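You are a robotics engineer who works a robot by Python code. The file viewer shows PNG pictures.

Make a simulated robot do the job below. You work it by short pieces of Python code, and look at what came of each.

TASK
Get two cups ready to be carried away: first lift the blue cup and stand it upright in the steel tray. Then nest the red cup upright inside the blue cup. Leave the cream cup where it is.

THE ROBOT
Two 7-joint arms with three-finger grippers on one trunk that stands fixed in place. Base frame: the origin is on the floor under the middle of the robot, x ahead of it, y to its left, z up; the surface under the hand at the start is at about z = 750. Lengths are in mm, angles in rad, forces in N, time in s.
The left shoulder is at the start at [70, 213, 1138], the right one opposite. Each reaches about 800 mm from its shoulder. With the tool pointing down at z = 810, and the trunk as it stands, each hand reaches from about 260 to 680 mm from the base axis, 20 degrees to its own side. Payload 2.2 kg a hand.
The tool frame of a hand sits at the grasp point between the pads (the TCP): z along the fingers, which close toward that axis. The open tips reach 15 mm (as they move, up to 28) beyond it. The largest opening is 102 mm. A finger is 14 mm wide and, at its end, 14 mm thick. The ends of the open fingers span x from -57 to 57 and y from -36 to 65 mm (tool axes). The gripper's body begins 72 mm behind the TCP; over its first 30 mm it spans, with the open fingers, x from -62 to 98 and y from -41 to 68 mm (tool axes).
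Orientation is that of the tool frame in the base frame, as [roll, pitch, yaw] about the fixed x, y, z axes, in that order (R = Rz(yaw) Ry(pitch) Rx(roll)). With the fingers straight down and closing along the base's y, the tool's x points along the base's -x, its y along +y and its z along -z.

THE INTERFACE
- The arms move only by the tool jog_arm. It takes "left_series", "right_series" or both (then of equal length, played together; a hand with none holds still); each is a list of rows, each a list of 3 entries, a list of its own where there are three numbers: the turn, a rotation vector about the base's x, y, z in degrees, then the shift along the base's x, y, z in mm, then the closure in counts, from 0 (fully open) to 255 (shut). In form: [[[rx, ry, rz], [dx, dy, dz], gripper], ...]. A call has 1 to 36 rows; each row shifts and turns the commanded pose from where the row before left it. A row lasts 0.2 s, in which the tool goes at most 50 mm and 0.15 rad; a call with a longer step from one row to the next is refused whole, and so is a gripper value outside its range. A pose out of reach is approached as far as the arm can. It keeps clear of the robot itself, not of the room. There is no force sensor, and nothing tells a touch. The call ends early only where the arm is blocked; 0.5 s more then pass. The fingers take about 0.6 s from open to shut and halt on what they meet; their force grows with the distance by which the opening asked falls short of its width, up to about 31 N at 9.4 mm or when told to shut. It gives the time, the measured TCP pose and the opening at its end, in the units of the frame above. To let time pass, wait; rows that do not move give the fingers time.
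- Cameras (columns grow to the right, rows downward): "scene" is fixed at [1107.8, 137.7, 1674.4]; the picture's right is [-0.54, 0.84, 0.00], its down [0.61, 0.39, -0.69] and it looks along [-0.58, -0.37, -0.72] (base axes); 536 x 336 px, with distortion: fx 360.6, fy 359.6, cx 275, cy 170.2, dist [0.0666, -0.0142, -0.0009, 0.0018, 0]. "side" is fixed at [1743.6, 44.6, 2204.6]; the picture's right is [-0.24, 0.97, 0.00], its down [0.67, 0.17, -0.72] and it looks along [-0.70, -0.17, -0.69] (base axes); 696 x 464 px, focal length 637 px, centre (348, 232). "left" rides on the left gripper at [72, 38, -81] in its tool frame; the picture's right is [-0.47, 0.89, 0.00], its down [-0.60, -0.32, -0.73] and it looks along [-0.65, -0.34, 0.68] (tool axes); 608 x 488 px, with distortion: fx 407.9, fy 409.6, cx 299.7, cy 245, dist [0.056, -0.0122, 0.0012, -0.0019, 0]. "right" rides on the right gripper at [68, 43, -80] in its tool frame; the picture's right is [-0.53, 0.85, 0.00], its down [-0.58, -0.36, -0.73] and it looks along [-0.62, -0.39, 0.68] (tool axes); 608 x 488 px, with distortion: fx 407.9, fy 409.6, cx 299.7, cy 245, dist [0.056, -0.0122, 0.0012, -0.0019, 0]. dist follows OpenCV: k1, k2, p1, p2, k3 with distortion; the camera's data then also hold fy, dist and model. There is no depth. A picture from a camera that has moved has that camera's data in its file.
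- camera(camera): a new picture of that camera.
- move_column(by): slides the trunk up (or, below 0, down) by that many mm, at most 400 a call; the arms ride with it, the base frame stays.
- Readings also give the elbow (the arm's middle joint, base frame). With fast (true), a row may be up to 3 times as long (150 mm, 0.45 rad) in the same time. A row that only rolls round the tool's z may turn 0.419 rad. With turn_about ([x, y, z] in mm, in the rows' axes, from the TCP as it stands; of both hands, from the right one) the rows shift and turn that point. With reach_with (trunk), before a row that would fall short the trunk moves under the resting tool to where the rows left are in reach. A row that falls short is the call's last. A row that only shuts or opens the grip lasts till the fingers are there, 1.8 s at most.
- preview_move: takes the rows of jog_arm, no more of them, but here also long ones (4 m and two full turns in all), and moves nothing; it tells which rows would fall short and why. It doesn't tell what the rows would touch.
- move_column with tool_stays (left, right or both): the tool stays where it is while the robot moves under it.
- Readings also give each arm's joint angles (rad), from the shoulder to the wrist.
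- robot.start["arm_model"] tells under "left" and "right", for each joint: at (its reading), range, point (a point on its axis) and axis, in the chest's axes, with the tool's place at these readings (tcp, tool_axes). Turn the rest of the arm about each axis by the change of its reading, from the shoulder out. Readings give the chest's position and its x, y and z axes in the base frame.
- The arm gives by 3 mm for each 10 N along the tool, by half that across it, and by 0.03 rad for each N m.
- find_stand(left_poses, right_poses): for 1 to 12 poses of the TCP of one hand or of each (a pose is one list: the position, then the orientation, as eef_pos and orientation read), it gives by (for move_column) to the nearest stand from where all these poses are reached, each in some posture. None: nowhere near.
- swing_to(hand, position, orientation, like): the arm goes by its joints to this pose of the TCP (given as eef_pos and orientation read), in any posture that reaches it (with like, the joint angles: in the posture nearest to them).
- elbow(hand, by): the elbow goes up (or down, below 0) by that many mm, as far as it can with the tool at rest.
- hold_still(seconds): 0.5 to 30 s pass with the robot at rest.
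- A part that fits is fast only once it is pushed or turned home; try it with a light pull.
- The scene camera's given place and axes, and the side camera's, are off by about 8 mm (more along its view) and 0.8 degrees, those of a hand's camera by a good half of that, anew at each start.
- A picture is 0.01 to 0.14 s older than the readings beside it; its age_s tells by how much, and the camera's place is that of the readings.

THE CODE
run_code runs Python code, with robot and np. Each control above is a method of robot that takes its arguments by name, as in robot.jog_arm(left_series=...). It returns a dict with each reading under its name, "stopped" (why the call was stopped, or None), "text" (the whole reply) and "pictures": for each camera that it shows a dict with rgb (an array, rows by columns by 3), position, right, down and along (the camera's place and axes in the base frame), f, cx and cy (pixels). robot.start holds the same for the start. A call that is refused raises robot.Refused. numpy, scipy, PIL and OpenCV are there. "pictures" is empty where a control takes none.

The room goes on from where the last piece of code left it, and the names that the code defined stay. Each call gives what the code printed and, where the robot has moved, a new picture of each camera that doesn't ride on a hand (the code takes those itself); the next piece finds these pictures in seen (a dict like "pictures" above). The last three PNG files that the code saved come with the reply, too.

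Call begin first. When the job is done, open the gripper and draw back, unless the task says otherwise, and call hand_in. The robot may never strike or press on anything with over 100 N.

Request:
begin()

```text
The code runs in /workdir/runs/start0.
time: 0.0
left_eef_pos: [470.9, -82.3, 1084.7]
left_orientation: [3.14, 0.0, -3.14]
left_grip_width: 100.1
left_joint angles: [1.824, -0.082, -1.36, 1.114, -1.421, 1.848, -1.897]
left_elbow: [359.0, 161.2, 1215.5]
right_eef_pos: [329.8, -488.0, 1172.2]
right_orientation: [-3.14, 0.0, -3.14]
right_grip_width: 99.5
right_joint angles: [1.93, 0.005, 1.098, 1.567, 1.173, 2.011, 1.389]
right_elbow: [347.2, -241.5, 1255.4]
trunk travel left (down, up): [-675.0, 265.0]
chest position: [-1.0, -0.7, 1137.6]
chest axes: [[1.0, 0.0004, 0.0], [-0.0004, 1.0, 0.0], [0.0, 0.0, 1.0]]
at 0 s; pictures: scene, side
```

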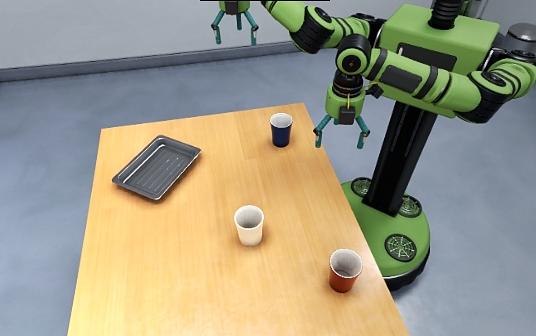

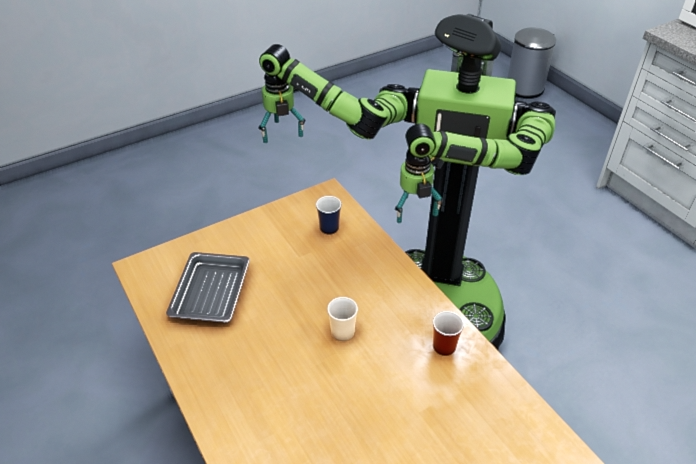

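```python
import cv2, json
from PIL import Image
print(robot.start.keys())
for k,v in robot.start['pictures'].items():
    print(k,{a:b for a,b in v.items() if a!='rgb'})
print(robot.start['arm_model'])
def save(p,name,s=1,crop=None):
    im=p['rgb'] if isinstance(p,dict) else p
    if crop: im=im[crop[1]:crop[3],crop[0]:crop[2]]
    im=cv2.resize(np.ascontiguousarray(im).astype(np.uint8),None,fx=s,fy=s,interpolation=cv2.INTER_CUBIC)
    Image.fromarray(im).save(name)
S0=robot.start['pictures']
save(S0['scene'],'a.png',2.5)
l=robot.camera(camera='left'); r=robot.camera(camera='right')
print(l['text'])
save(l['pictures']['left'],'l.png',1.5); save(r['pictures']['right'],'r.png',1.5)
```

```text
dict_keys(['stopped', 'text', 'time', 'left_eef_pos', 'left_orientation', 'left_grip_width', 'left_joint angles', 'left_elbow', 'right_eef_pos', 'right_orientation', 'right_grip_width', 'right_joint angles', 'right_elbow', 'trunk travel left (down, up)', 'chest position', 'chest axes', 'pictures', 'arm_model'])
scene {'position': array([1107.8,  137.7, 1674.4]), 'right': array([-0.5381,  0.8429,  0.    ]), 'down': array([ 0.6079,  0.3881, -0.6927]), 'along': array([-0.5839, -0.3728, -0.7212]), 'f': 360.6, 'cx': 275.0, 'cy': 170.2, 'fy': 359.6, 'dist': array([ 0.0666, -0.0142, -0.0009,  0.0018,  0.    ]), 'model': 'radial', 'age_s': 0.099}
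right {'position': array([ 264.1, -446.9, 1251.1]), 'right': array([ 0.5333,  0.8459, -0.0015]), 'down': array([ 0.5779, -0.3632,  0.7309]), 'along': array([ 0.6177, -0.3906, -0.6826]), 'f': 407.9, 'cx': 299.7, 'cy': 245.0, 'fy': 409.6, 'dist': array([ 0.056 , -0.0122,  0.0012, -0.0019,  0.    ]), 'model': 'radial', 'age_s': 0.095}
left {'position': array([ 396.9,  -44.5, 1165.8]), 'right': array([4.650e-01, 8.853e-01, 3.000e-04]), 'down': array([ 0.6031, -0.3171,  0.7318]), 'along': array([ 0.648 , -0.3401, -0.6814]), 'f': 407.9, 'cx': 299.7, 'cy': 245.0, 'fy': 409.6, 'dist': array([ 0.056 , -0.0122,  0.0012, -0.0019,  0.    ]), 'model': 'radial', 'age_s': 0.097}
side {'position': array([1743.6,   44.6, 2204.6]), 'right': array([-0.2402,  0.9707,  0.    ]), 'down': array([ 0.6706,  0.166 , -0.723 ]), 'along': array([-0.7019, -0.1737, -0.6908]), 'f': 637.4, 'cx': 348.0, 'cy': 232.0, 'age_s': 0.09}
{'left': {'at': [1.82404, -0.08203, -1.36048, 1.11404, -1.42087, 1.84743, -1.897], 'range': [[-1.15192, 2.96706], [-0.40143, 2.56563], [-2.56563, 2.56563], [0.03491, 2.51327], [-2.86234, 2.86234], [-2.00713, 2.00713], [-3.00197, 3.00197]], 'point': [[70.0, 146.2, 0.0], [70.0, 213.3, 0.0], [157.3, 205.8, 22.6], [357.3, 160.5, 80.6], [411.3, 89.6, 109.1], [469.8, -82.8, 160.8], [469.8, -82.9, 105.8]], 'axis': [[0.0, -1.0, 0.0], [-0.2506, 0.0, 0.9681], [-0.9648, 0.082, -0.2497], [0.2285, -0.2081, -0.951], [-0.3088, 0.9109, -0.2735], [0.947, 0.3211, 0.0002], [-0.0003, 0.0003, 1.0]], 'slides': [False, False, False, False, False, False, False], 'tcp': [469.8, -82.9, -52.7], 'tool_axes': [[-1.0, -0.0008, -0.0003], [-0.0008, 1.0, -0.0003], [0.0003, -0.0003, -1.0]]}, 'right': {'at': [1.93103, 0.00593, 1.09711, 1.56696, 1.17286, 2.00992, 1.38963], 'range': [[-1.15192, 2.96706], [-0.40143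, 2.56563], [-2.56563, 2.56563], [0.03491, 2.51327], [-2.86234, 2.86234], [-2.00713, 2.00713], [-3.00197, 3.00197]], 'point': [[70.0, -146.2, 0.0], [70.0, -213.3, 0.0], [154.7, -213.8, 31.9], [347.5, -240.7, 118.5], [359.9, -320.0, 166.6], [329.2, -488.5, 247.3], [329.3, -488.5, 192.3]], 'axis': [[0.0, -1.0, 0.0], [0.3525, 0.0, -0.9358], [0.9358, -0.0059, 0.3525], [0.3112, -0.4561, -0.8337], [-0.1621, -0.8899, 0.4263], [0.9838, -0.179, 0.0004], [0.0002, -0.0013, -1.0]], 'slides': [False, False, False, False, False, False, False], 'tcp': [329.3, -488.8, 33.8], 'tool_axes': [[-1.0, -0.0011, -0.0002], [-0.0011, 1.0, -0.0013], [0.0002, -0.0013, -1.0]]}}
taken
at 0 s; pictures: a.png, l.png, r.png
```

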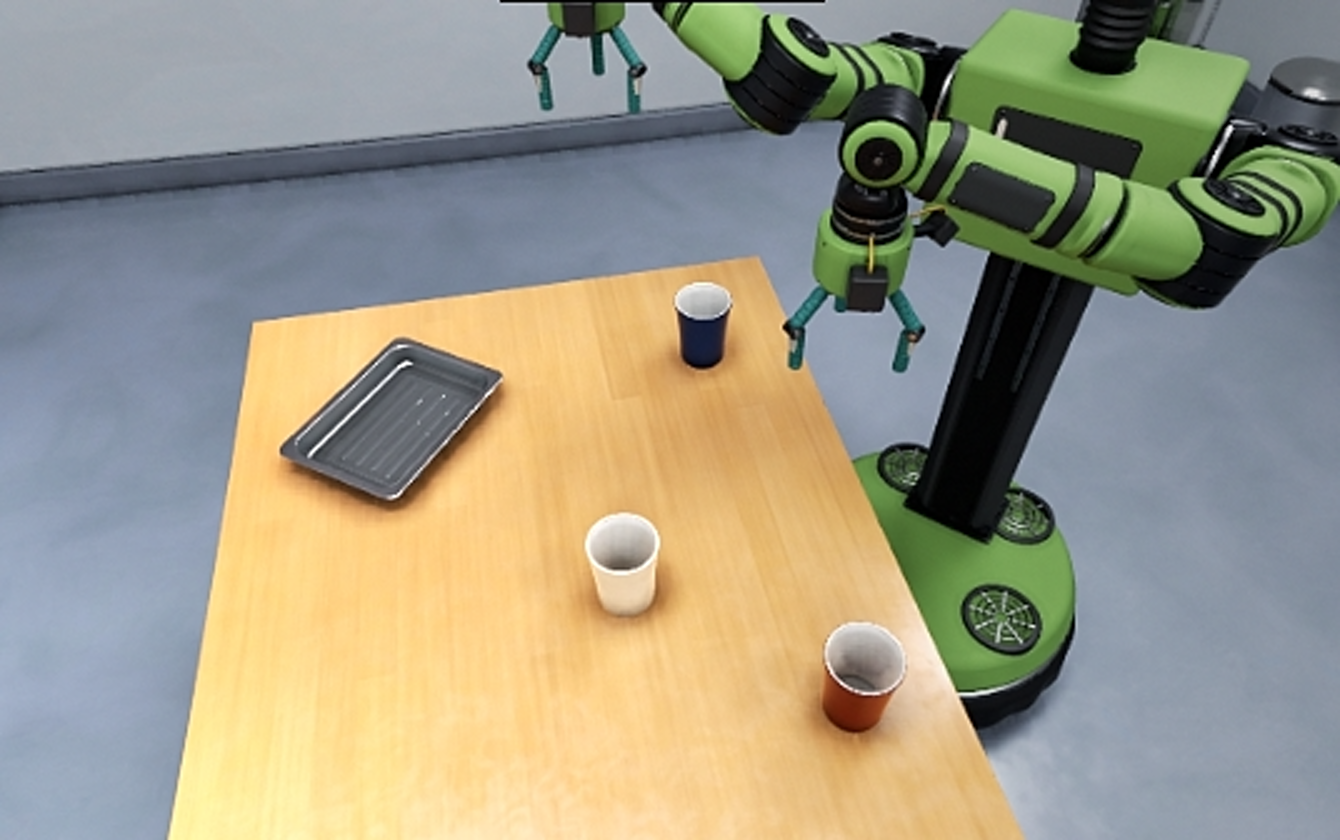

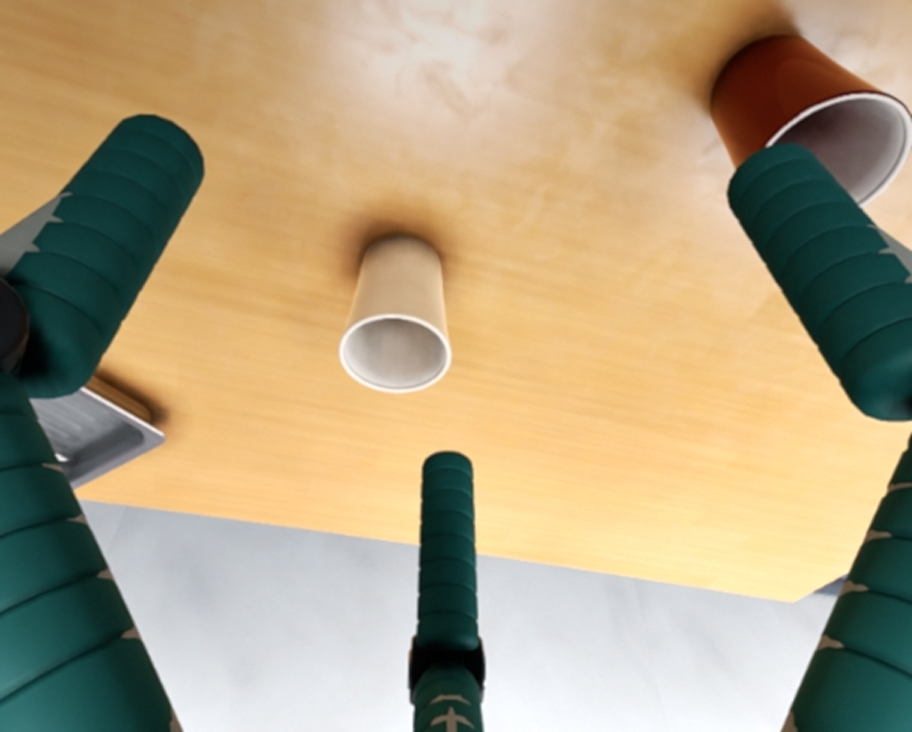

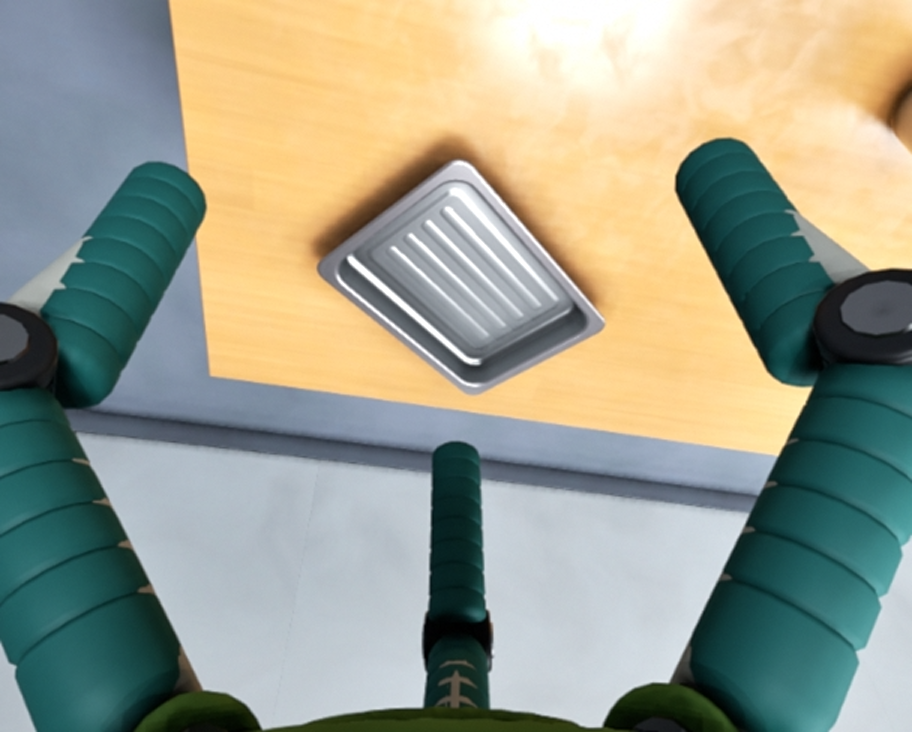

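```python
def Kd(p):
    K=np.array([[p['f'],0,p['cx']],[0,p.get('fy',p['f']),p['cy']],[0,0,1.]])
    d=np.array(p.get('dist',np.zeros(5)),float)
    return K,d
def Rm(p): return np.array([p['right'],p['down'],p['along']],float)
def ray(p,u,v):
    K,d=Kd(p)
    x=cv2.undistortPoints(np.array([[[u,v]]],float),K,d)[0,0]
    r=Rm(p).T@np.array([x[0],x[1],1]); return np.array(p['position'],float),r/np.linalg.norm(r)
def atz(p,u,v,z):
    o,r=ray(p,u,v); return o+r*(z-o[2])/r[2]
def proj(p,X):
    X=np.atleast_2d(np.array(X,float)); K,d=Kd(p)
    Xc=(X-p['position'])@Rm(p).T
    return cv2.projectPoints(Xc,np.zeros(3),np.zeros(3),K,d)[0][:,0]
def tri(obs):
    A=np.zeros((3,3));b=np.zeros(3);rs=[]
    for p,u,v in obs:
        o,r=ray(p,u,v);M=np.eye(3)-np.outer(r,r);A+=M;b+=M@o;rs.append((o,M))
    X=np.linalg.solve(A,b)
    return X.round(1),[round(float(np.linalg.norm(M@(X-o))),1) for o,M in rs]
sc,sd=S0['scene'],S0['side'];L0=l['pictures']['left'];R0=r['pictures']['right']
print('blue rim',tri([(sc,703/2.5,300/2.5),(sd,328.5,204)]))
print('cream rim',tri([(sc,622/2.5,543/2.5),(sd,342.5,308),(L0,396/1.5,353/1.5)]))
print('red rim',tri([(sc,865/2.5,658/2.5),(sd,448,323),(L0,838/1.5,152/1.5)]))
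print('tray',tri([(sc,400/2.5,337/2.5),(sd,191,252),(R0,318/1.5,267/1.5)]))
print('tray',tri([(sc,502/2.5,373/2.5),(sd,249,256),(R0,458/1.5,158/1.5)]))
print('tray',tri([(sc,394/2.5,501/2.5),(sd,230,323),(R0,605/1.5,324/1.5)]))
print('tray',tri([(sc,279/2.5,452/2.5),(sd,166,317),(R0,471/1.5,395/1.5)]))
print('table',tri([(sc,253/2.5,323/2.5),(sd,112,263),(R0,209/1.5,376/1.5)]))
print('table',tri([(sc,759/2.5,257/2.5),(sd,335,178)]))
for n,uv in dict(blue=(702,356),cream=(626,598),red=(853,710)).items(): print(n,atz(sc,uv[0]/2.5,uv[1]/2.5,750))
save(sd,'a.png',3,(140,160,500,380))
```

```text
blue rim (array([ 256.6, -385.7,  870.4]), [14.4, 14.4])
cream rim (array([ 657.1, -235.4,  859.7]), [16.3, 10.8, 10.2])
red rim (array([636.6,  49.5, 859.7]), [13.7, 12.8, 10.6])
tray (array([ 498.5, -753.9,  797.8]), [20.5, 17.5, 14.5])
tray (array([ 473.9, -578.5,  800.5]), [16.0, 14.9, 7.6])
tray (array([ 717.5, -548.8,  784.3]), [19.1, 17.5, 6.1])
tray (array([ 741.5, -729.1,  785.9]), [22.4, 18.5, 10.7])
table (array([ 572. , -997.1,  761.4]), [23.4, 15.8, 15.5])
table (array([  21.5, -425.1,  786.1]), [15.3, 15.3])
blue [ 222.4121332  -401.20103892  750.        ]
cream [ 641.39602066 -247.6227697   750.        ]
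red [624.33048245  41.42212386 750.        ]
at 0 s; pictures: a.png
```

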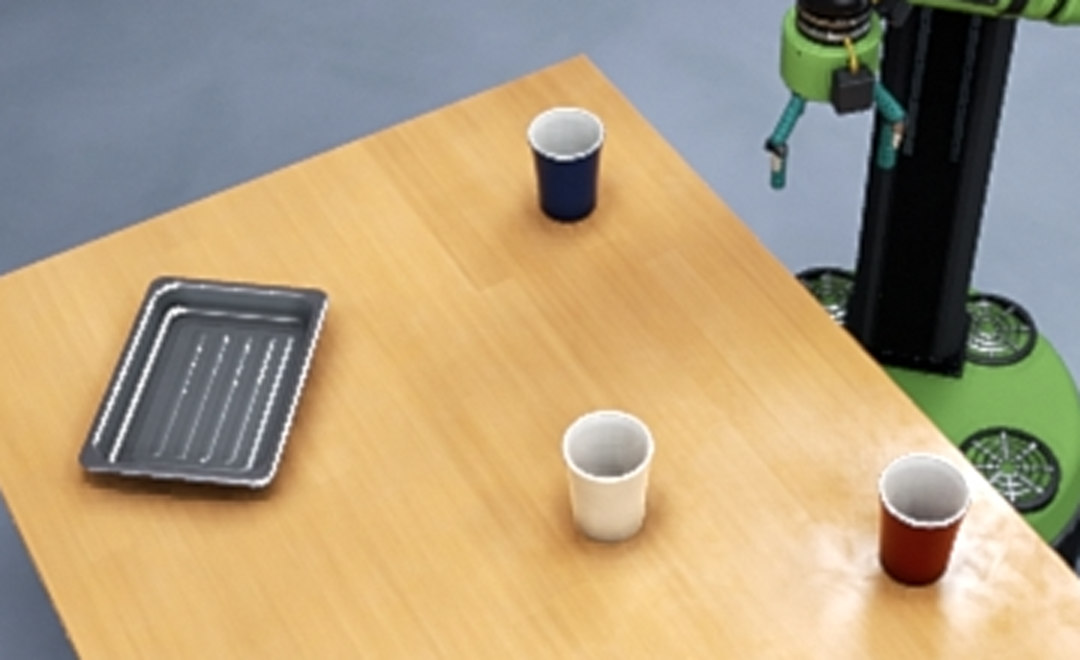

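```python
from scipy.spatial.transform import Rotation as Rot
np.set_printoptions(suppress=True,precision=2,linewidth=160)
ST=dict(robot.start)
def upd(r):
    for k,v in r.items():
        if k not in('pictures','text','stopped'): ST[k]=v
    return r
def pose(h): return np.array(ST[h+'_eef_pos'],float),Rot.from_euler('xyz',ST[h+'_orientation'])
print(l.keys())
for uv in [(318,267),(458,158),(605,324),(471,395)]:
    print([atz(R0,uv[0]/1.5,uv[1]/1.5,z) for z in (775,790)])
def Rt(az,tilt,spin):
    # tool pointing down, spun by 'spin' deg about vertical from the start orientation, then tilted so fingers lean toward azimuth az
    R=Rot.from_euler('z',spin,degrees=True)*Rot.from_euler('xyz',[np.pi,0,np.pi])
    a=np.radians(az); ax=np.array([np.sin(a),-np.cos(a),0])
    return Rot.from_rotvec(ax*np.radians(tilt))*R
def P6(p,R): return list(map(float,p))+list(map(float,R.as_euler('xyz')))
for p in [(540,-625,860),(570,-640,860),(605,-655,860),(630,45,850)]:
    az=np.degrees(np.arctan2(p[1]+213,p[0]-70))
    for t in (0,10,15,20,25,30,35,45):
        r=robot.find_stand(right_poses=[P6(p,Rt(az,t,0))])
        print(p,t,r['text'][:100].replace('\n',' '))
```

```text
dict_keys(['stopped', 'text', 'taken', 'pictures'])
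[array([ 507.36, -751.31,  775.  ]), array([ 499.69, -741.71,  790.  ])]
[array([ 483.62, -577.65,  775.  ]), array([ 476.7 , -573.53,  790.  ])]
[array([ 725.55, -544.42,  775.  ]), array([ 711.01, -541.34,  790.  ])]
[array([ 749.22, -723.21,  775.  ]), array([ 733.93, -714.5 ,  790.  ])]
(540, -625, 860) 0 by: None
(540, -625, 860) 10 by: None
(540, -625, 860) 15 by: None
(540, -625, 860) 20 by: -100.0
(540, -625, 860) 25 by: -100.0
(540, -625, 860) 30 by: -100.0
(540, -625, 860) 35 by: -100.0
(540, -625, 860) 45 by: -100.0
(570, -640, 860) 0 by: None
(570, -640, 860) 10 by: None
(570, -640, 860) 15 by: None
(570, -640, 860) 20 by: None
(570, -640, 860) 25 by: None
(570, -640, 860) 30 by: -100.0
(570, -640, 860) 35 by: -100.0
(570, -640, 860) 45 by: -100.0
(605, -655, 860) 0 by: None
(605, -655, 860) 10 by: None
(605, -655, 860) 15 by: None
(605, -655, 860) 20 by: None
(605, -655, 860) 25 by: None
(605, -655, 860) 30 by: None
(605, -655, 860) 35 by: None
(605, -655, 860) 45 by: -100.0
(630, 45, 850) 0 by: None
(630, 45, 850) 10 by: None
(630, 45, 850) 15 by: None
(630, 45, 850) 20 by: 0.0
(630, 45, 850) 25 by: 0.0
(630, 45, 850) 30 by: 0.0
(630, 45, 850) 35 by: 0.0
(630, 45, 850) 45 by: 0.0
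at 0 s; pictures: scene, side
```

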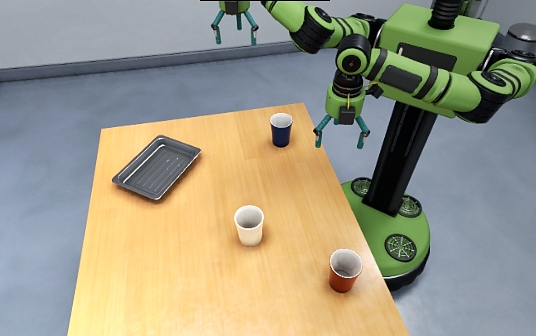

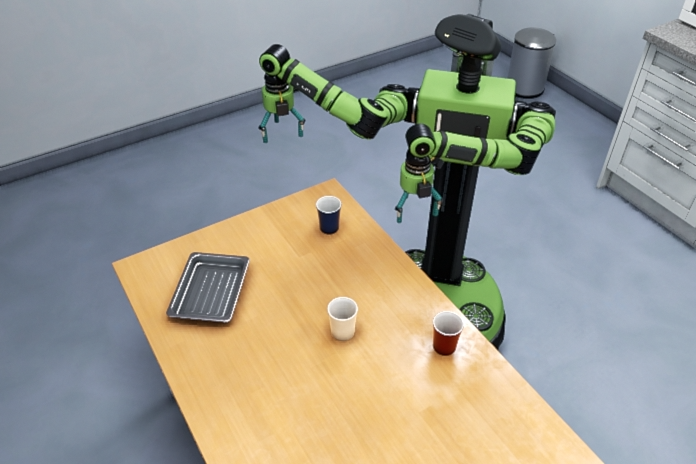

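```python
G={'left':0,'right':0}
def rows_to(h,p,R=None,g=None,step=30,astep=6.5,frm=None):
    p0,R0_=frm if frm is not None else pose(h)
    if R is None: R=R0_
    if g is None: g=G[h]
    d=np.array(p,float)-p0; rv=np.degrees((R*R0_.inv()).as_rotvec())
    n=int(max(1,np.ceil(np.linalg.norm(d)/step),np.ceil(np.linalg.norm(rv)/astep)))
    return [[list(map(float,rv/n)),list(map(float,d/n)),int(g)] for _ in range(n)]
def show(h='right'):
    p,R=pose(h); print(h,'pos',p,'z',R.as_matrix()[:,2].round(3),'y',R.as_matrix()[:,1].round(3),'w',ST[h+'_grip_width'],'q',ST[h+'_joint angles'],'elbow',ST[h+'_elbow'],'chest',ST['chest position'])
def jog(h,rows,**k):
    for i in range(0,len(rows),36):
        r=upd(robot.jog_arm(**{h+'_series':rows[i:i+36]},**k))
        G[h]=rows[min(i+36,len(rows))-1][2]
        if r['stopped']: print('STOPPED',r['stopped'],r['text']);break
    show(h); return r
def go(h,p,R=None,g=None,step=30,astep=6.5,**k):
    return jog(h,rows_to(h,p,R,g,step,astep),**k)
def prev(h,rows):
    r=robot.preview_move(**{h+'_series':rows}); print(r['text']); return r
def cam(c,name=None,s=1.5):
    p=robot.camera(camera=c)['pictures'][c]
    if name: save(p,name,s)
    return p
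rows=rows_to('right',(250,-400,980),Rt(0,0,0))
prev('right',rows)
```

```text
every row is in reach
at 0 s; pictures: scene, side
```

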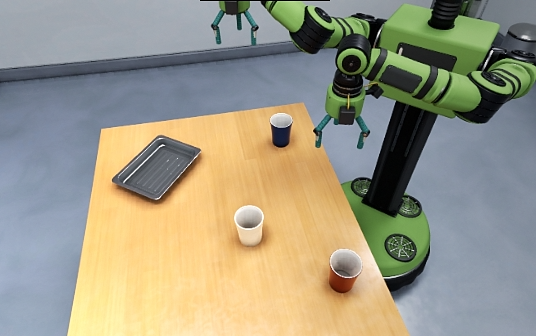

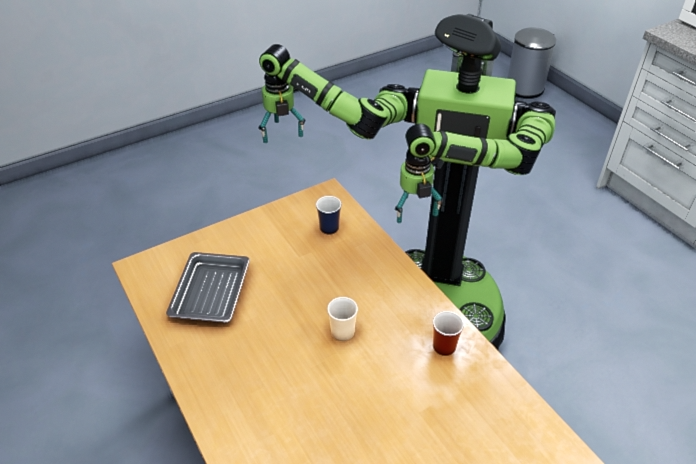

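```python
go('right',(230,-385,980),Rt(0,0,0))
B1=cam('right','b1.png')
print({a:b for a,b in B1.items() if a!='rgb'})
```

```text
right pos [ 228.9 -386.7  978. ] z [ 0. -0. -1.] y [-0.  1. -0.] w 99.5 q [1.733, -0.344, 1.449, 2.494, 1.34, 1.553, 0.984] elbow [359.8, -138.1, 1189.7] chest [0.1, -0.3, 1138.6]
{'position': array([ 160.2, -344.3, 1057.9]), 'right': array([ 0.53,  0.85, -0.  ]), 'down': array([ 0.57, -0.36,  0.73]), 'along': array([ 0.62, -0.39, -0.68]), 'f': 407.9, 'cx': 299.7, 'cy': 245.0, 'fy': 409.6, 'dist': array([ 0.06, -0.01,  0.  , -0.  ,  0.  ]), 'model': 'radial', 'age_s': 0.083}
at 2 s; pictures: scene, side, b1.png
```

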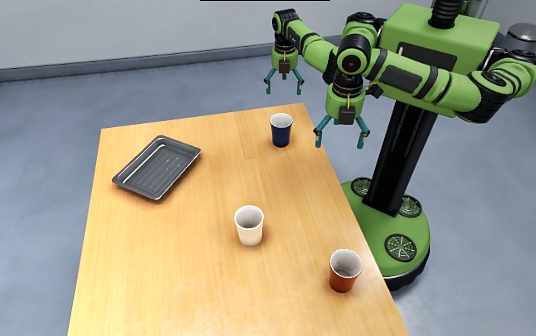

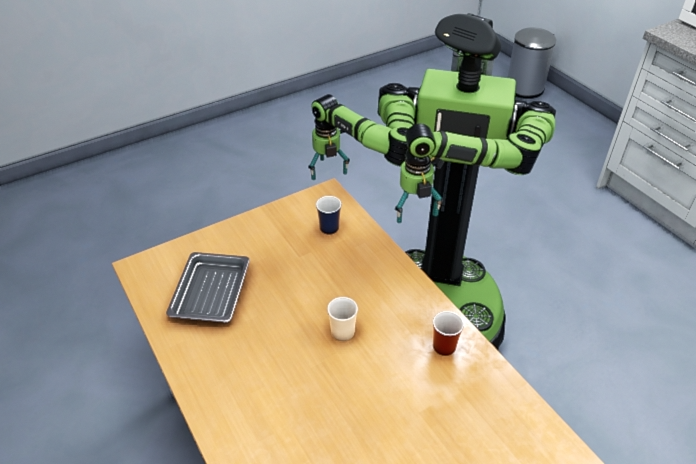

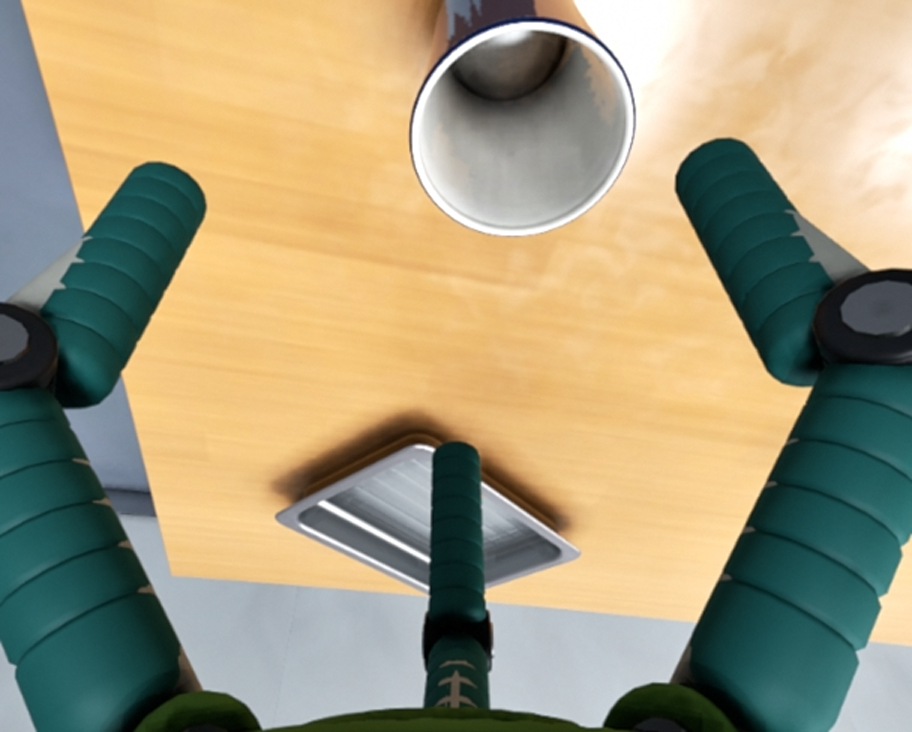

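```python
go('right',(290,-420,970),Rt(0,0,90))
B2=cam('right','b2.png')
go('right',(300,-420,960),Rt(-40,20,180))
B3=cam('right','b3.png')
```

```text
right pos [ 290.7 -420.3  972.4] z [-0.   -0.01 -1.  ] y [-1.  0.  0.] w 99.5 q [1.827, -0.318, 1.604, 2.239, 1.351, 1.452, -0.333] elbow [357.1, -147.4, 1207.4] chest [-1.2, 0.3, 1135.0]
right pos [ 300.2 -420.9  959.4] z [ 0.26 -0.22 -0.94] y [-0.03 -0.97  0.22] w 99.5 q [2.604, -0.082, 2.264, 2.505, 1.695, 0.456, -2.318] elbow [239.2, -212.5, 1387.7] chest [-1.3, -0.8, 1138.4]
at 10 s; pictures: scene, side, b2.png, b3.png
```

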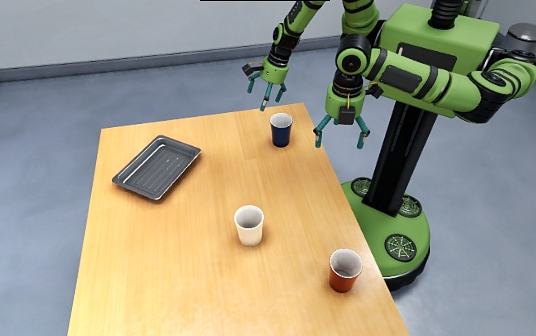

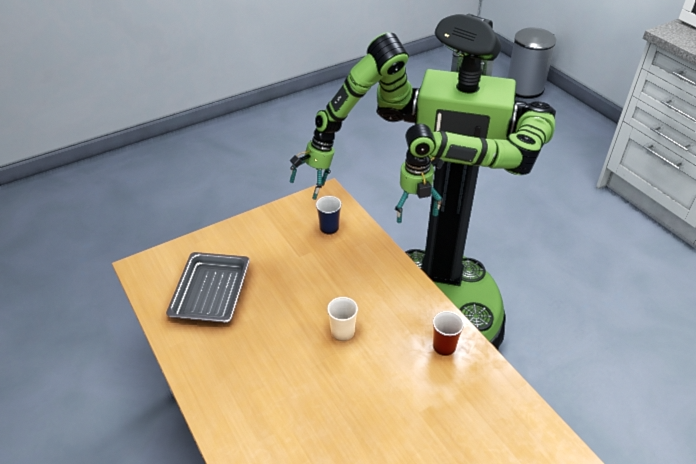

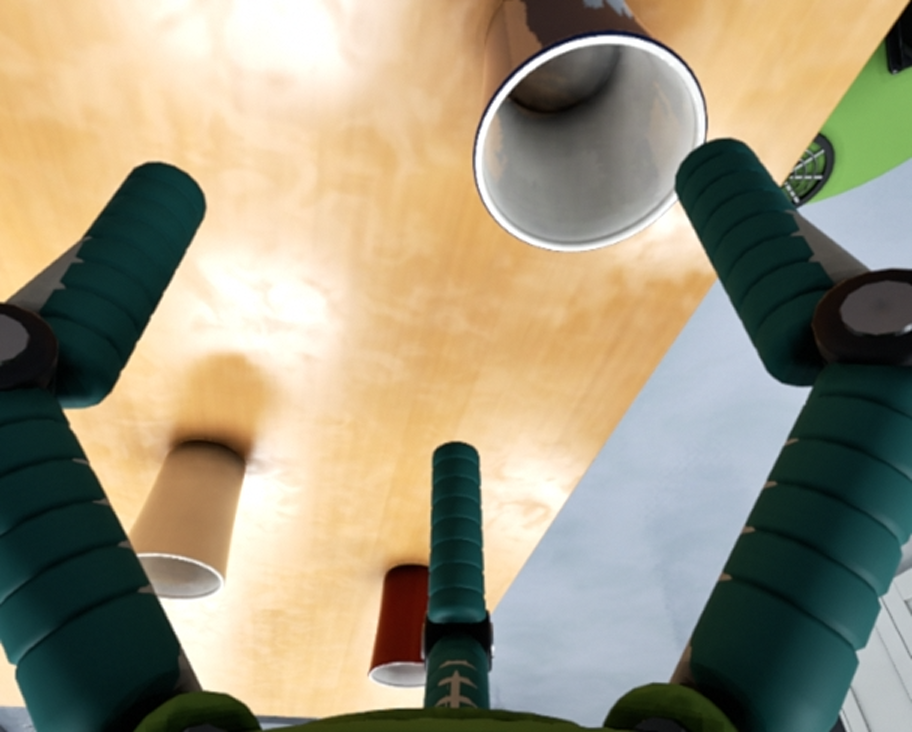

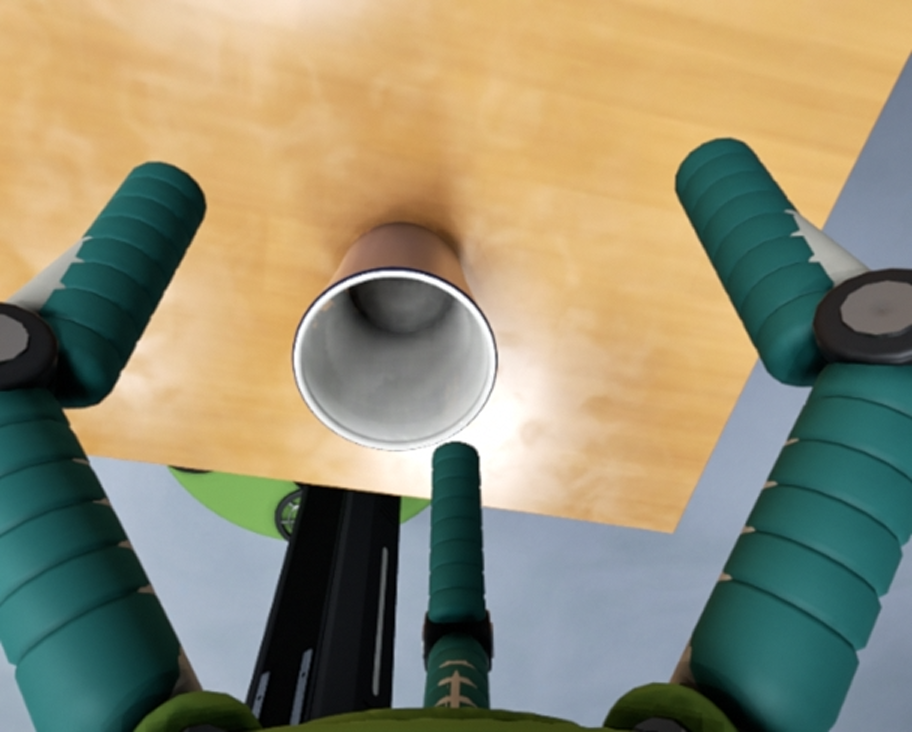

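```python
from scipy.optimize import least_squares
from scipy.ndimage import map_coordinates, gaussian_filter
def circ(c,r,n=(0,0,1),N=72):
    n=np.array(n,float);n/=np.linalg.norm(n);a=np.cross(n,[0,1,0]);a/=np.linalg.norm(a);b=np.cross(n,a)
    t=np.linspace(0,2*np.pi,N,endpoint=False)
    return np.array(c)+r*(np.outer(np.cos(t),a)+np.outer(np.sin(t),b))
def edge_pts(p,uv,w=5,ch=2,sign=-1):
    im=gaussian_filter(p['rgb'][...,ch].astype(float),0.6); c=uv.mean(0); out=[]
    tg=np.roll(uv,-1,0)-np.roll(uv,1,0); nn=np.c_[tg[:,1],-tg[:,0]]; nn/=np.linalg.norm(nn,axis=1)[:,None]
    nn*=np.sign(((uv-c)*nn).sum(1))[:,None]
    s=np.arange(-w,w+.01,.25)
    for q,n in zip(uv,nn):
        P=q+s[:,None]*n
        if P.min()<1 or P[:,0].max()>im.shape[1]-2 or P[:,1].max()>im.shape[0]-2: continue
        g=sign*np.gradient(map_coordinates(im,[P[:,1],P[:,0]],order=3))*4
        i=g.argmax()
        if g[i]>12 and 0<i<len(s)-1: out.append(P[i])
    return np.array(out)
def corr(p,x):
    # apply mount correction x (rotvec deg, shift mm, in camera axes)
    R=Rm(p); q=dict(p); Rn=Rot.from_rotvec(np.radians(x[:3])).as_matrix().T@R
    q['right'],q['down'],q['along']=Rn; q['position']=p['position']+R.T@x[3:6]; return q
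def rays(p,uv):
    K,d=Kd(p); x=cv2.undistortPoints(np.array(uv,float).reshape(-1,1,2),K,d)[:,0]
    r=np.c_[x,np.ones(len(x))]@Rm(p); return np.array(p['position']),r
def cres(p,uv,c,r,n=(0,0,1)):
    n=np.array(n,float);n/=np.linalg.norm(n)
    o,d=rays(p,uv); t=((np.array(c)-o)@n)/(d@n); X=o+d*t[:,None]
    return np.linalg.norm(X-c,axis=1)-r
def ell(cx,cy,a,b,N=72):
    t=np.linspace(0,2*np.pi,N,endpoint=False); return np.c_[cx+a*np.cos(t),cy+b*np.sin(t)]
def overlay(p,name,pts=[],curves=[],s=2,crop=None):
    im=cv2.resize(np.ascontiguousarray(p['rgb']).astype(np.uint8),None,fx=s,fy=s,interpolation=cv2.INTER_CUBIC)
    for cu in curves: cv2.polylines(im,[np.round((cu+.5)*s-.5).astype(np.int32)],True,(0,255,0),1)
    for P in pts:
        for q in P: cv2.circle(im,tuple(int(v) for v in np.round((q+.5)*s-.5)),2,(255,0,255),-1)
    if crop: im=im[int(crop[1]*s):int(crop[3]*s),int(crop[0]*s):int(crop[2]*s)]
    Image.fromarray(im).save(name)
man={0:[(409,143),(636,112),(515,237),(525,17)],1:[(473,160),(707,125),(565,252),(605,31)],2:[(292,357),(498,360),(392,267),(398,451)]}
V=[B1,B2,B3];E=[]
for i,p in enumerate(V):
    uv=np.array(man[i])/1.5
    f=least_squares(lambda x:cres(p,uv,[x[0],x[1],858],x[2]),[255,-385,42]); print(f.x)
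    e=edge_pts(p,proj(p,circ([f.x[0],f.x[1],858],f.x[2])),w=4); E.append(e)
    overlay(p,f'b{i+1}.png',[e])
f=least_squares(lambda x:np.concatenate([cres(p,e,x[:3],x[3]) for p,e in zip(V,E)]),[255,-385,858,42],loss='soft_l1',f_scale=.5)
print(f.x,np.std(f.fun))
f=least_squares(lambda x:np.concatenate([cres(corr(p,x[4:]),e,x[:3],x[3]) for p,e in zip(V,E)]+[x[4:7]/.5,x[7:]/3]),[255,-385,858,42]+[0]*6,loss='soft_l1',f_scale=.5)
print(f.x,np.std(f.fun))
```

```text
[ 260.02 -378.73   38.39]
[ 264.04 -376.72   37.96]
[ 262.35 -377.75   37.82]
[ 262.5  -377.49  857.94   37.06] 1.4625868117881697
[ 259.98 -375.87  854.33   39.65   -0.14    0.13   -0.14    0.79    0.38  -11.77] 0.44249998102365634
at 10 s; pictures: b1.png, b2.png, b3.png
```

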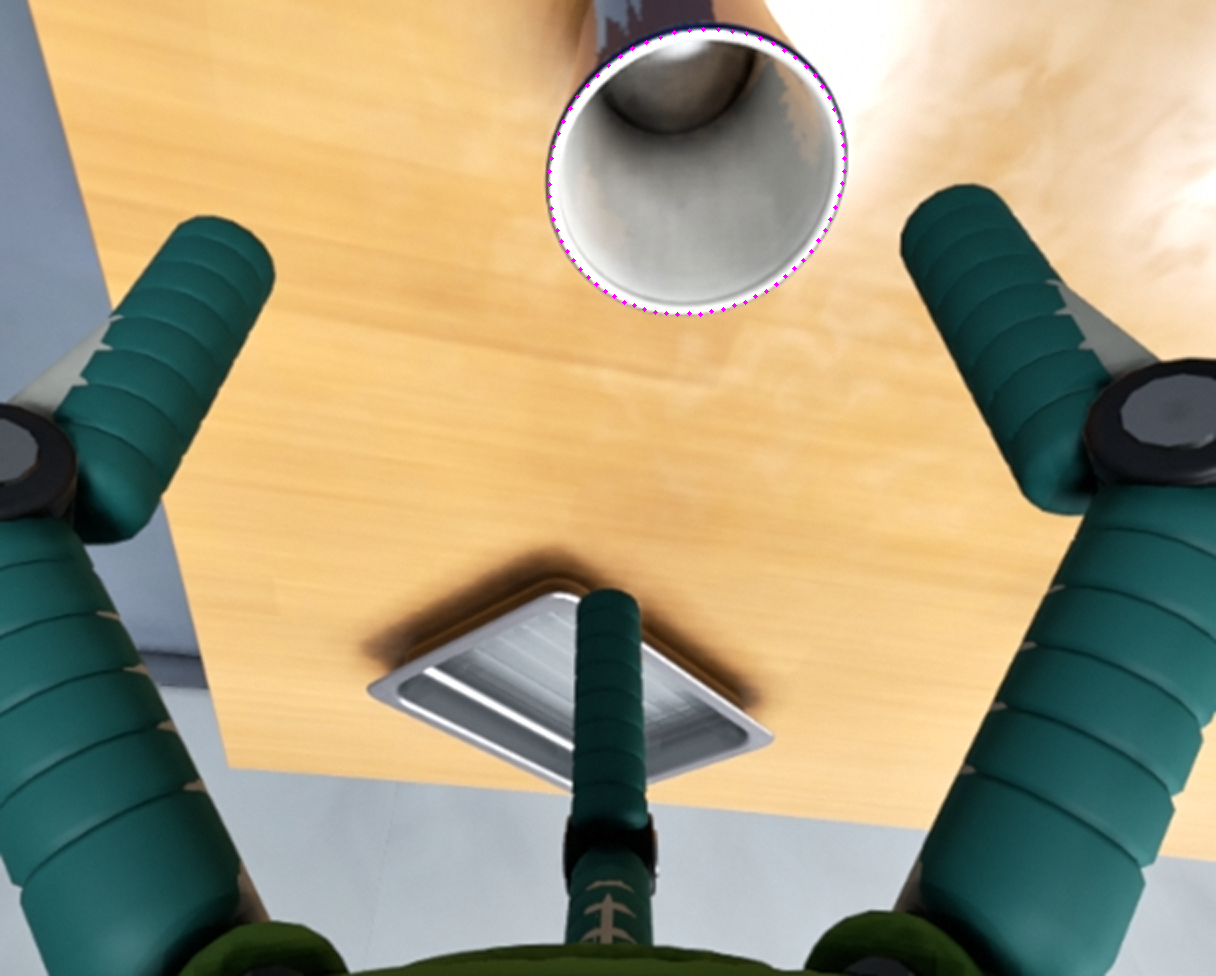

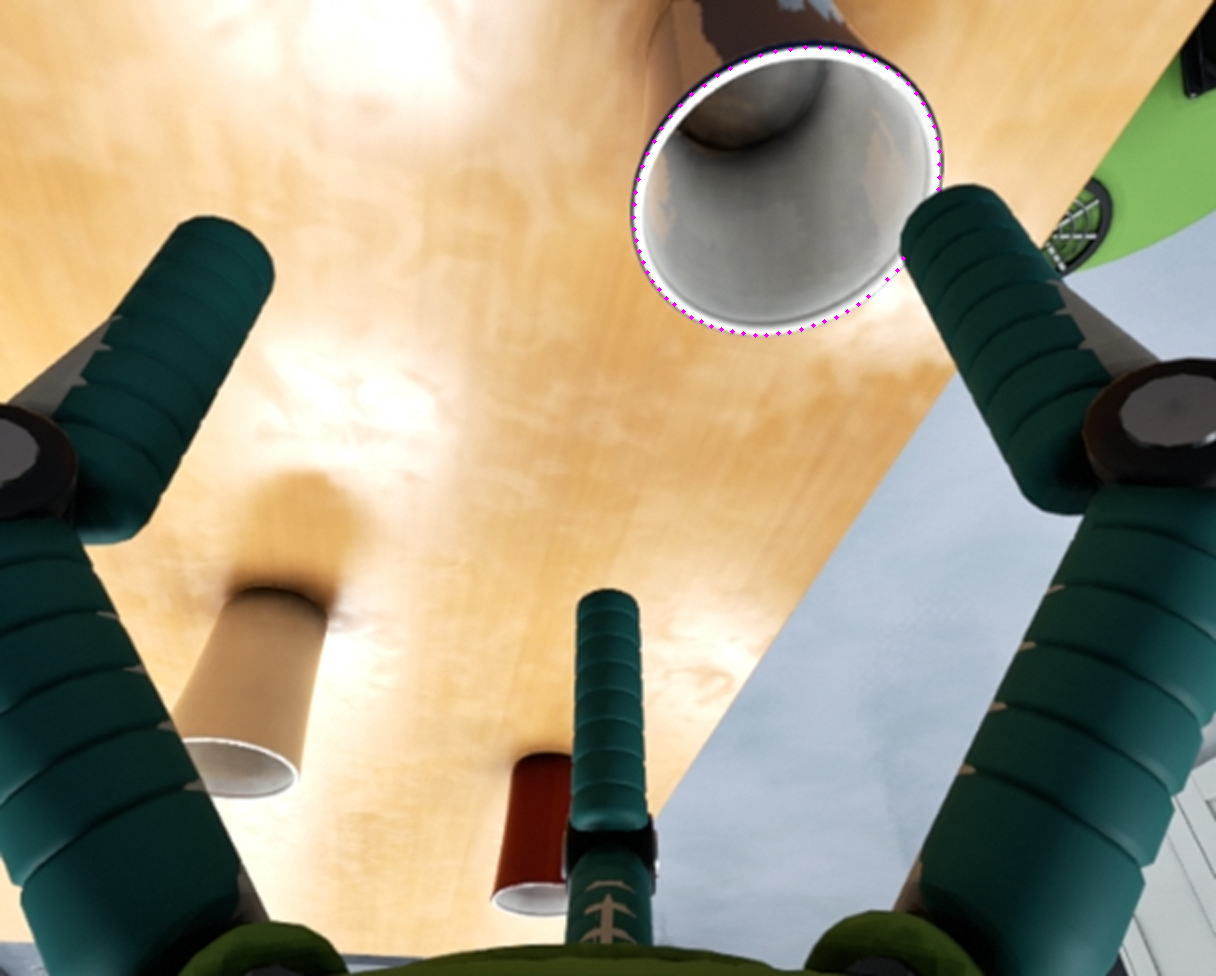

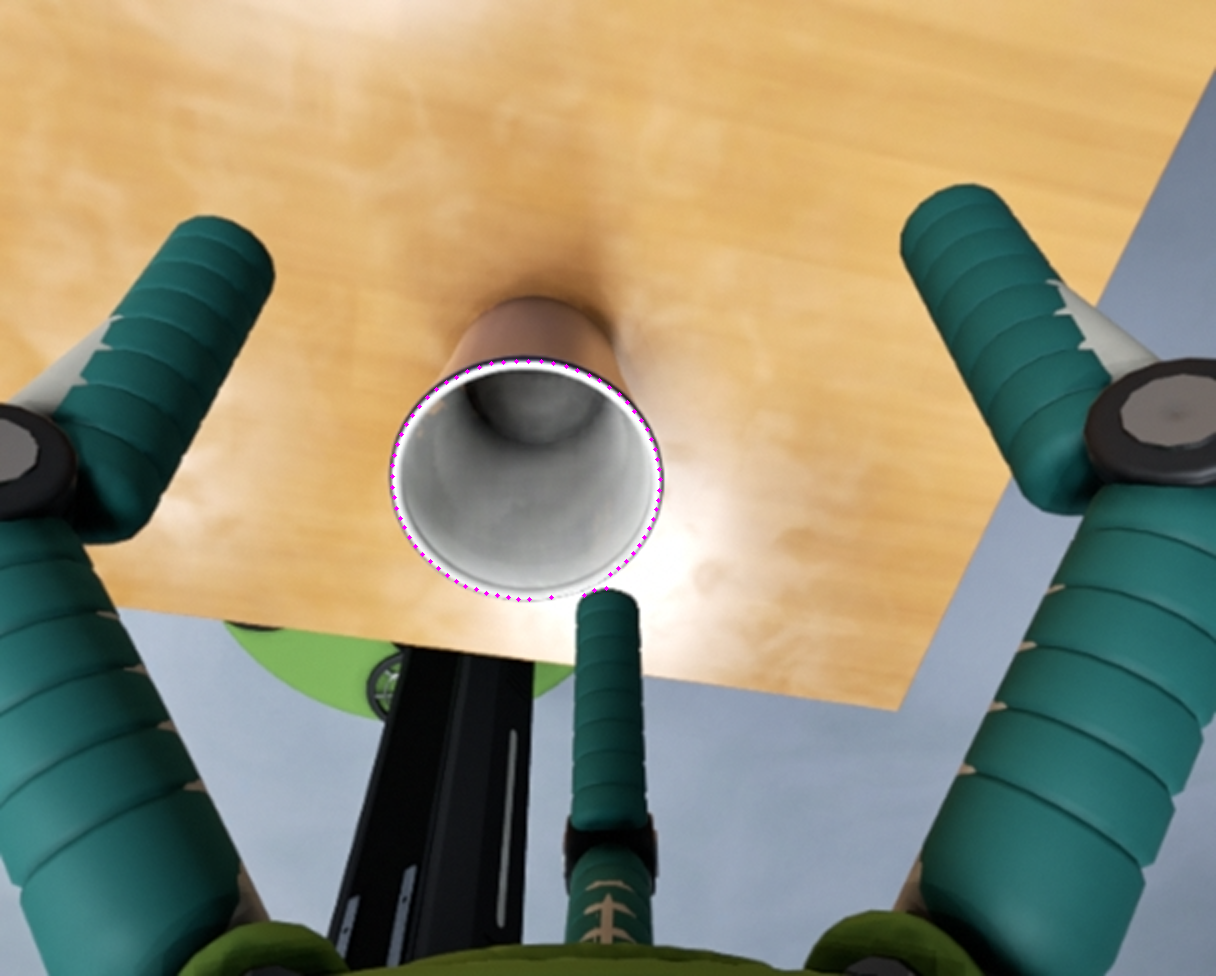

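```python
p,R=pose('right')
print('cam in tool',R.inv().apply(B3['position']-p),R.inv().apply(Rm(B3)))
CT=dict(B3);CT['position']=R.inv().apply(B3['position']-p);CT['right'],CT['down'],CT['along']=R.inv().apply(Rm(B3))
def fingercurves(c,w=99.5,zs=(15,8,0,-10,-20)):
    out=[]
    for a in (90,-30,210):
        rr=w/2+7
        for z in zs: out.append(proj(c,circ([rr*np.cos(np.radians(a)),rr*np.sin(np.radians(a)),z],7,N=24)))
    return out
overlay(B3,'b1.png',curves=fingercurves(CT))
AM=robot.start['arm_model']
def fk(h,q,chest=(0,0,1138),full=False):
    m=AM[h]; Rr=np.eye(3); t=np.zeros(3); pts=[]
    for i in range(7):
        a=np.array(m['axis'][i]);a=a/np.linalg.norm(a);pt=np.array(m['point'][i])
        pts.append(Rr@pt+t+chest)
        Ri=Rot.from_rotvec(a*(q[i]-m['at'][i])).as_matrix()
        t=t+Rr@(pt-Ri@pt); Rr=Rr@Ri
    P=Rr@np.array(m['tcp'])+t+chest; RR=Rot.from_matrix(Rr@np.array(m['tool_axes']).T)
    return (P,RR,np.array(pts)) if full else (P,RR)
P,RR=fk('right',ST['right_joint angles'],np.array(ST['chest position']));print(P,p,np.degrees((RR*R.inv()).as_rotvec()))
def ik(h,p,R,cz=1138,q0=None,marg=0.05):
    rg=np.array(AM[h]['range']);lo,hi=rg[:,0]+marg,rg[:,1]-marg
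    q0=np.clip(np.array(ST[h+'_joint angles'] if q0 is None else q0),lo+1e-3,hi-1e-3)
    def f(q):
        P,RR=fk(h,q,np.array([0,0,cz]));return np.r_[P-p,200*(RR*R.inv()).as_rotvec(),0.2*(q-q0)]
    s=least_squares(f,q0,bounds=(lo,hi)); return s.x,float(np.linalg.norm(s.fun[:6]))
```

```text
cam in tool [ 67.42  41.83 -79.34] [[-0.54  0.84 -0.  ]
 [-0.58 -0.37 -0.73]
 [-0.62 -0.39  0.68]]
[ 299.25 -419.96  959.55] [ 300.2 -420.9  959.4] [ 0.02 -0.14 -0.08]
at 10 s; pictures: b1.png
```

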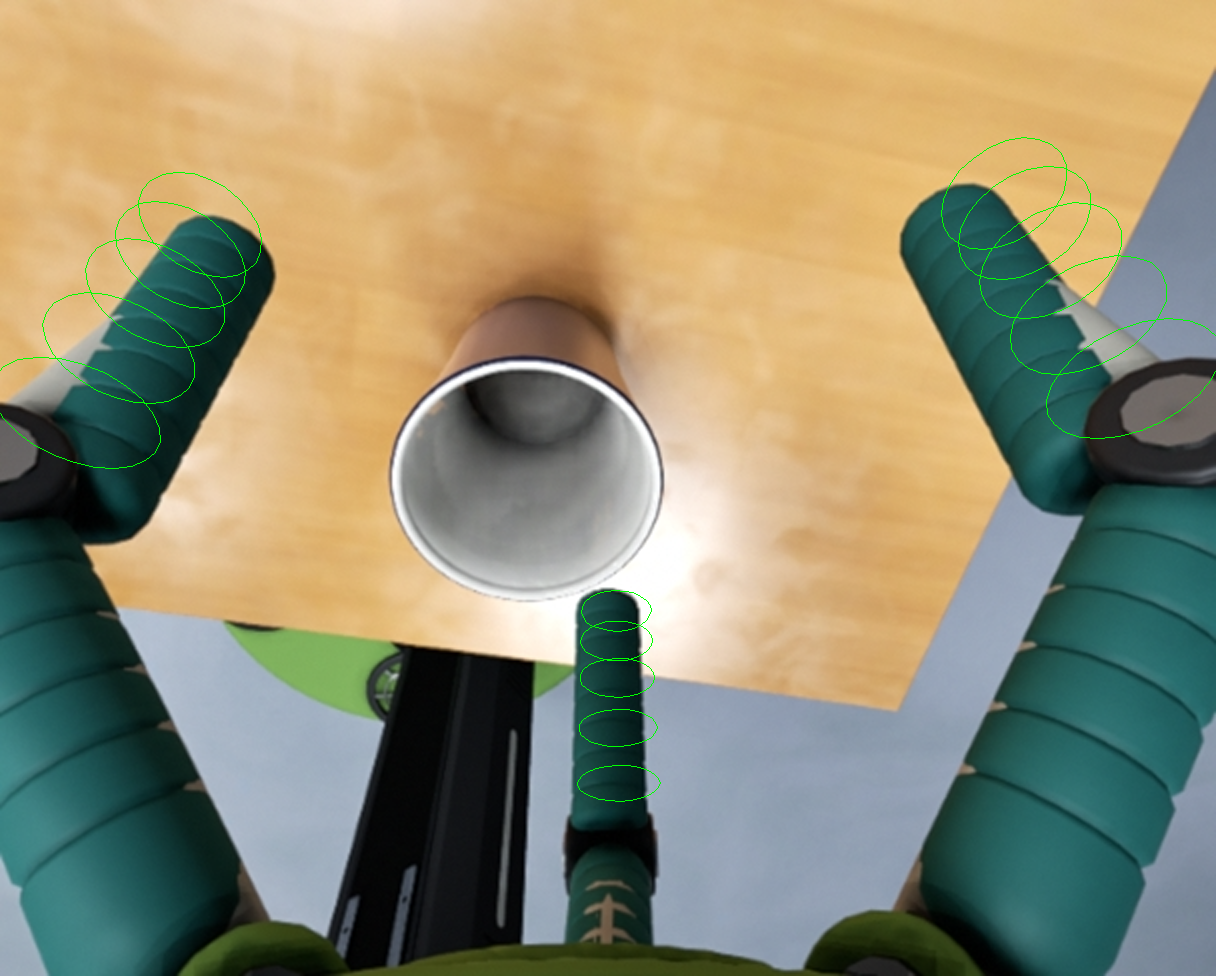

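```python
# finger side edges (2x picture coordinates) : rays must be tangent to the finger cylinders
fe={-30:[(175,228),(145,270),(118,312),(268,298),(243,345),(215,393),(190,440)],
    90:[(905,268),(930,315),(960,372),(990,430),(1005,205),(1030,243),(1050,275)],
    210:[(576,610),(574,680),(572,780),(639,610),(642,680),(646,780)]}
def fres(x,rf=7,rr=56.75):
    c=corr(CT,x);out=[]
    for a,uv in fe.items():
        o,d=rays(c,(np.array(uv)+.5)/2-.5); C=np.array([rr*np.cos(np.radians(a)),rr*np.sin(np.radians(a))])
        d2=d[:,:2]/np.linalg.norm(d[:,:2],axis=1)[:,None]; v=C-o[:2]
        out+=list(np.abs(d2[:,0]*v[1]-d2[:,1]*v[0])-rf)
    return np.array(out)
f=least_squares(lambda x:np.concatenate([cres(corr(p,x[4:10]),e,x[:3],x[3])*.3 for p,e in zip(V,E)]+[fres(x[4:10],x[10],x[11])*2,x[4:7]/.5,x[7:10]/6,[(x[11]-57.5)/.7]]),[255,-385,858,42]+[0]*6+[7,57],loss='soft_l1',f_scale=1)
print(f.x,np.std(f.fun));XC=f.x[4:10];print(fres(XC,f.x[10],f.x[11]))
overlay(B3,'b1.png',curves=fingercurves(corr(CT,XC),w=2*(f.x[11]-7)))
```

```text
[ 259.95 -375.66  853.02   39.86    0.09   -0.25   -0.05    2.27    0.7   -12.03    6.58   57.14] 0.226917871073728
[ 0.01  0.09 -0.1   0.31  0.1  -0.31 -0.43  0.47  0.09 -0.24 -0.47 -0.11 -0.15 -0.27  0.18  0.16 -0.02  0.11  0.21  0.29]
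at 10 s; pictures: b1.png
```

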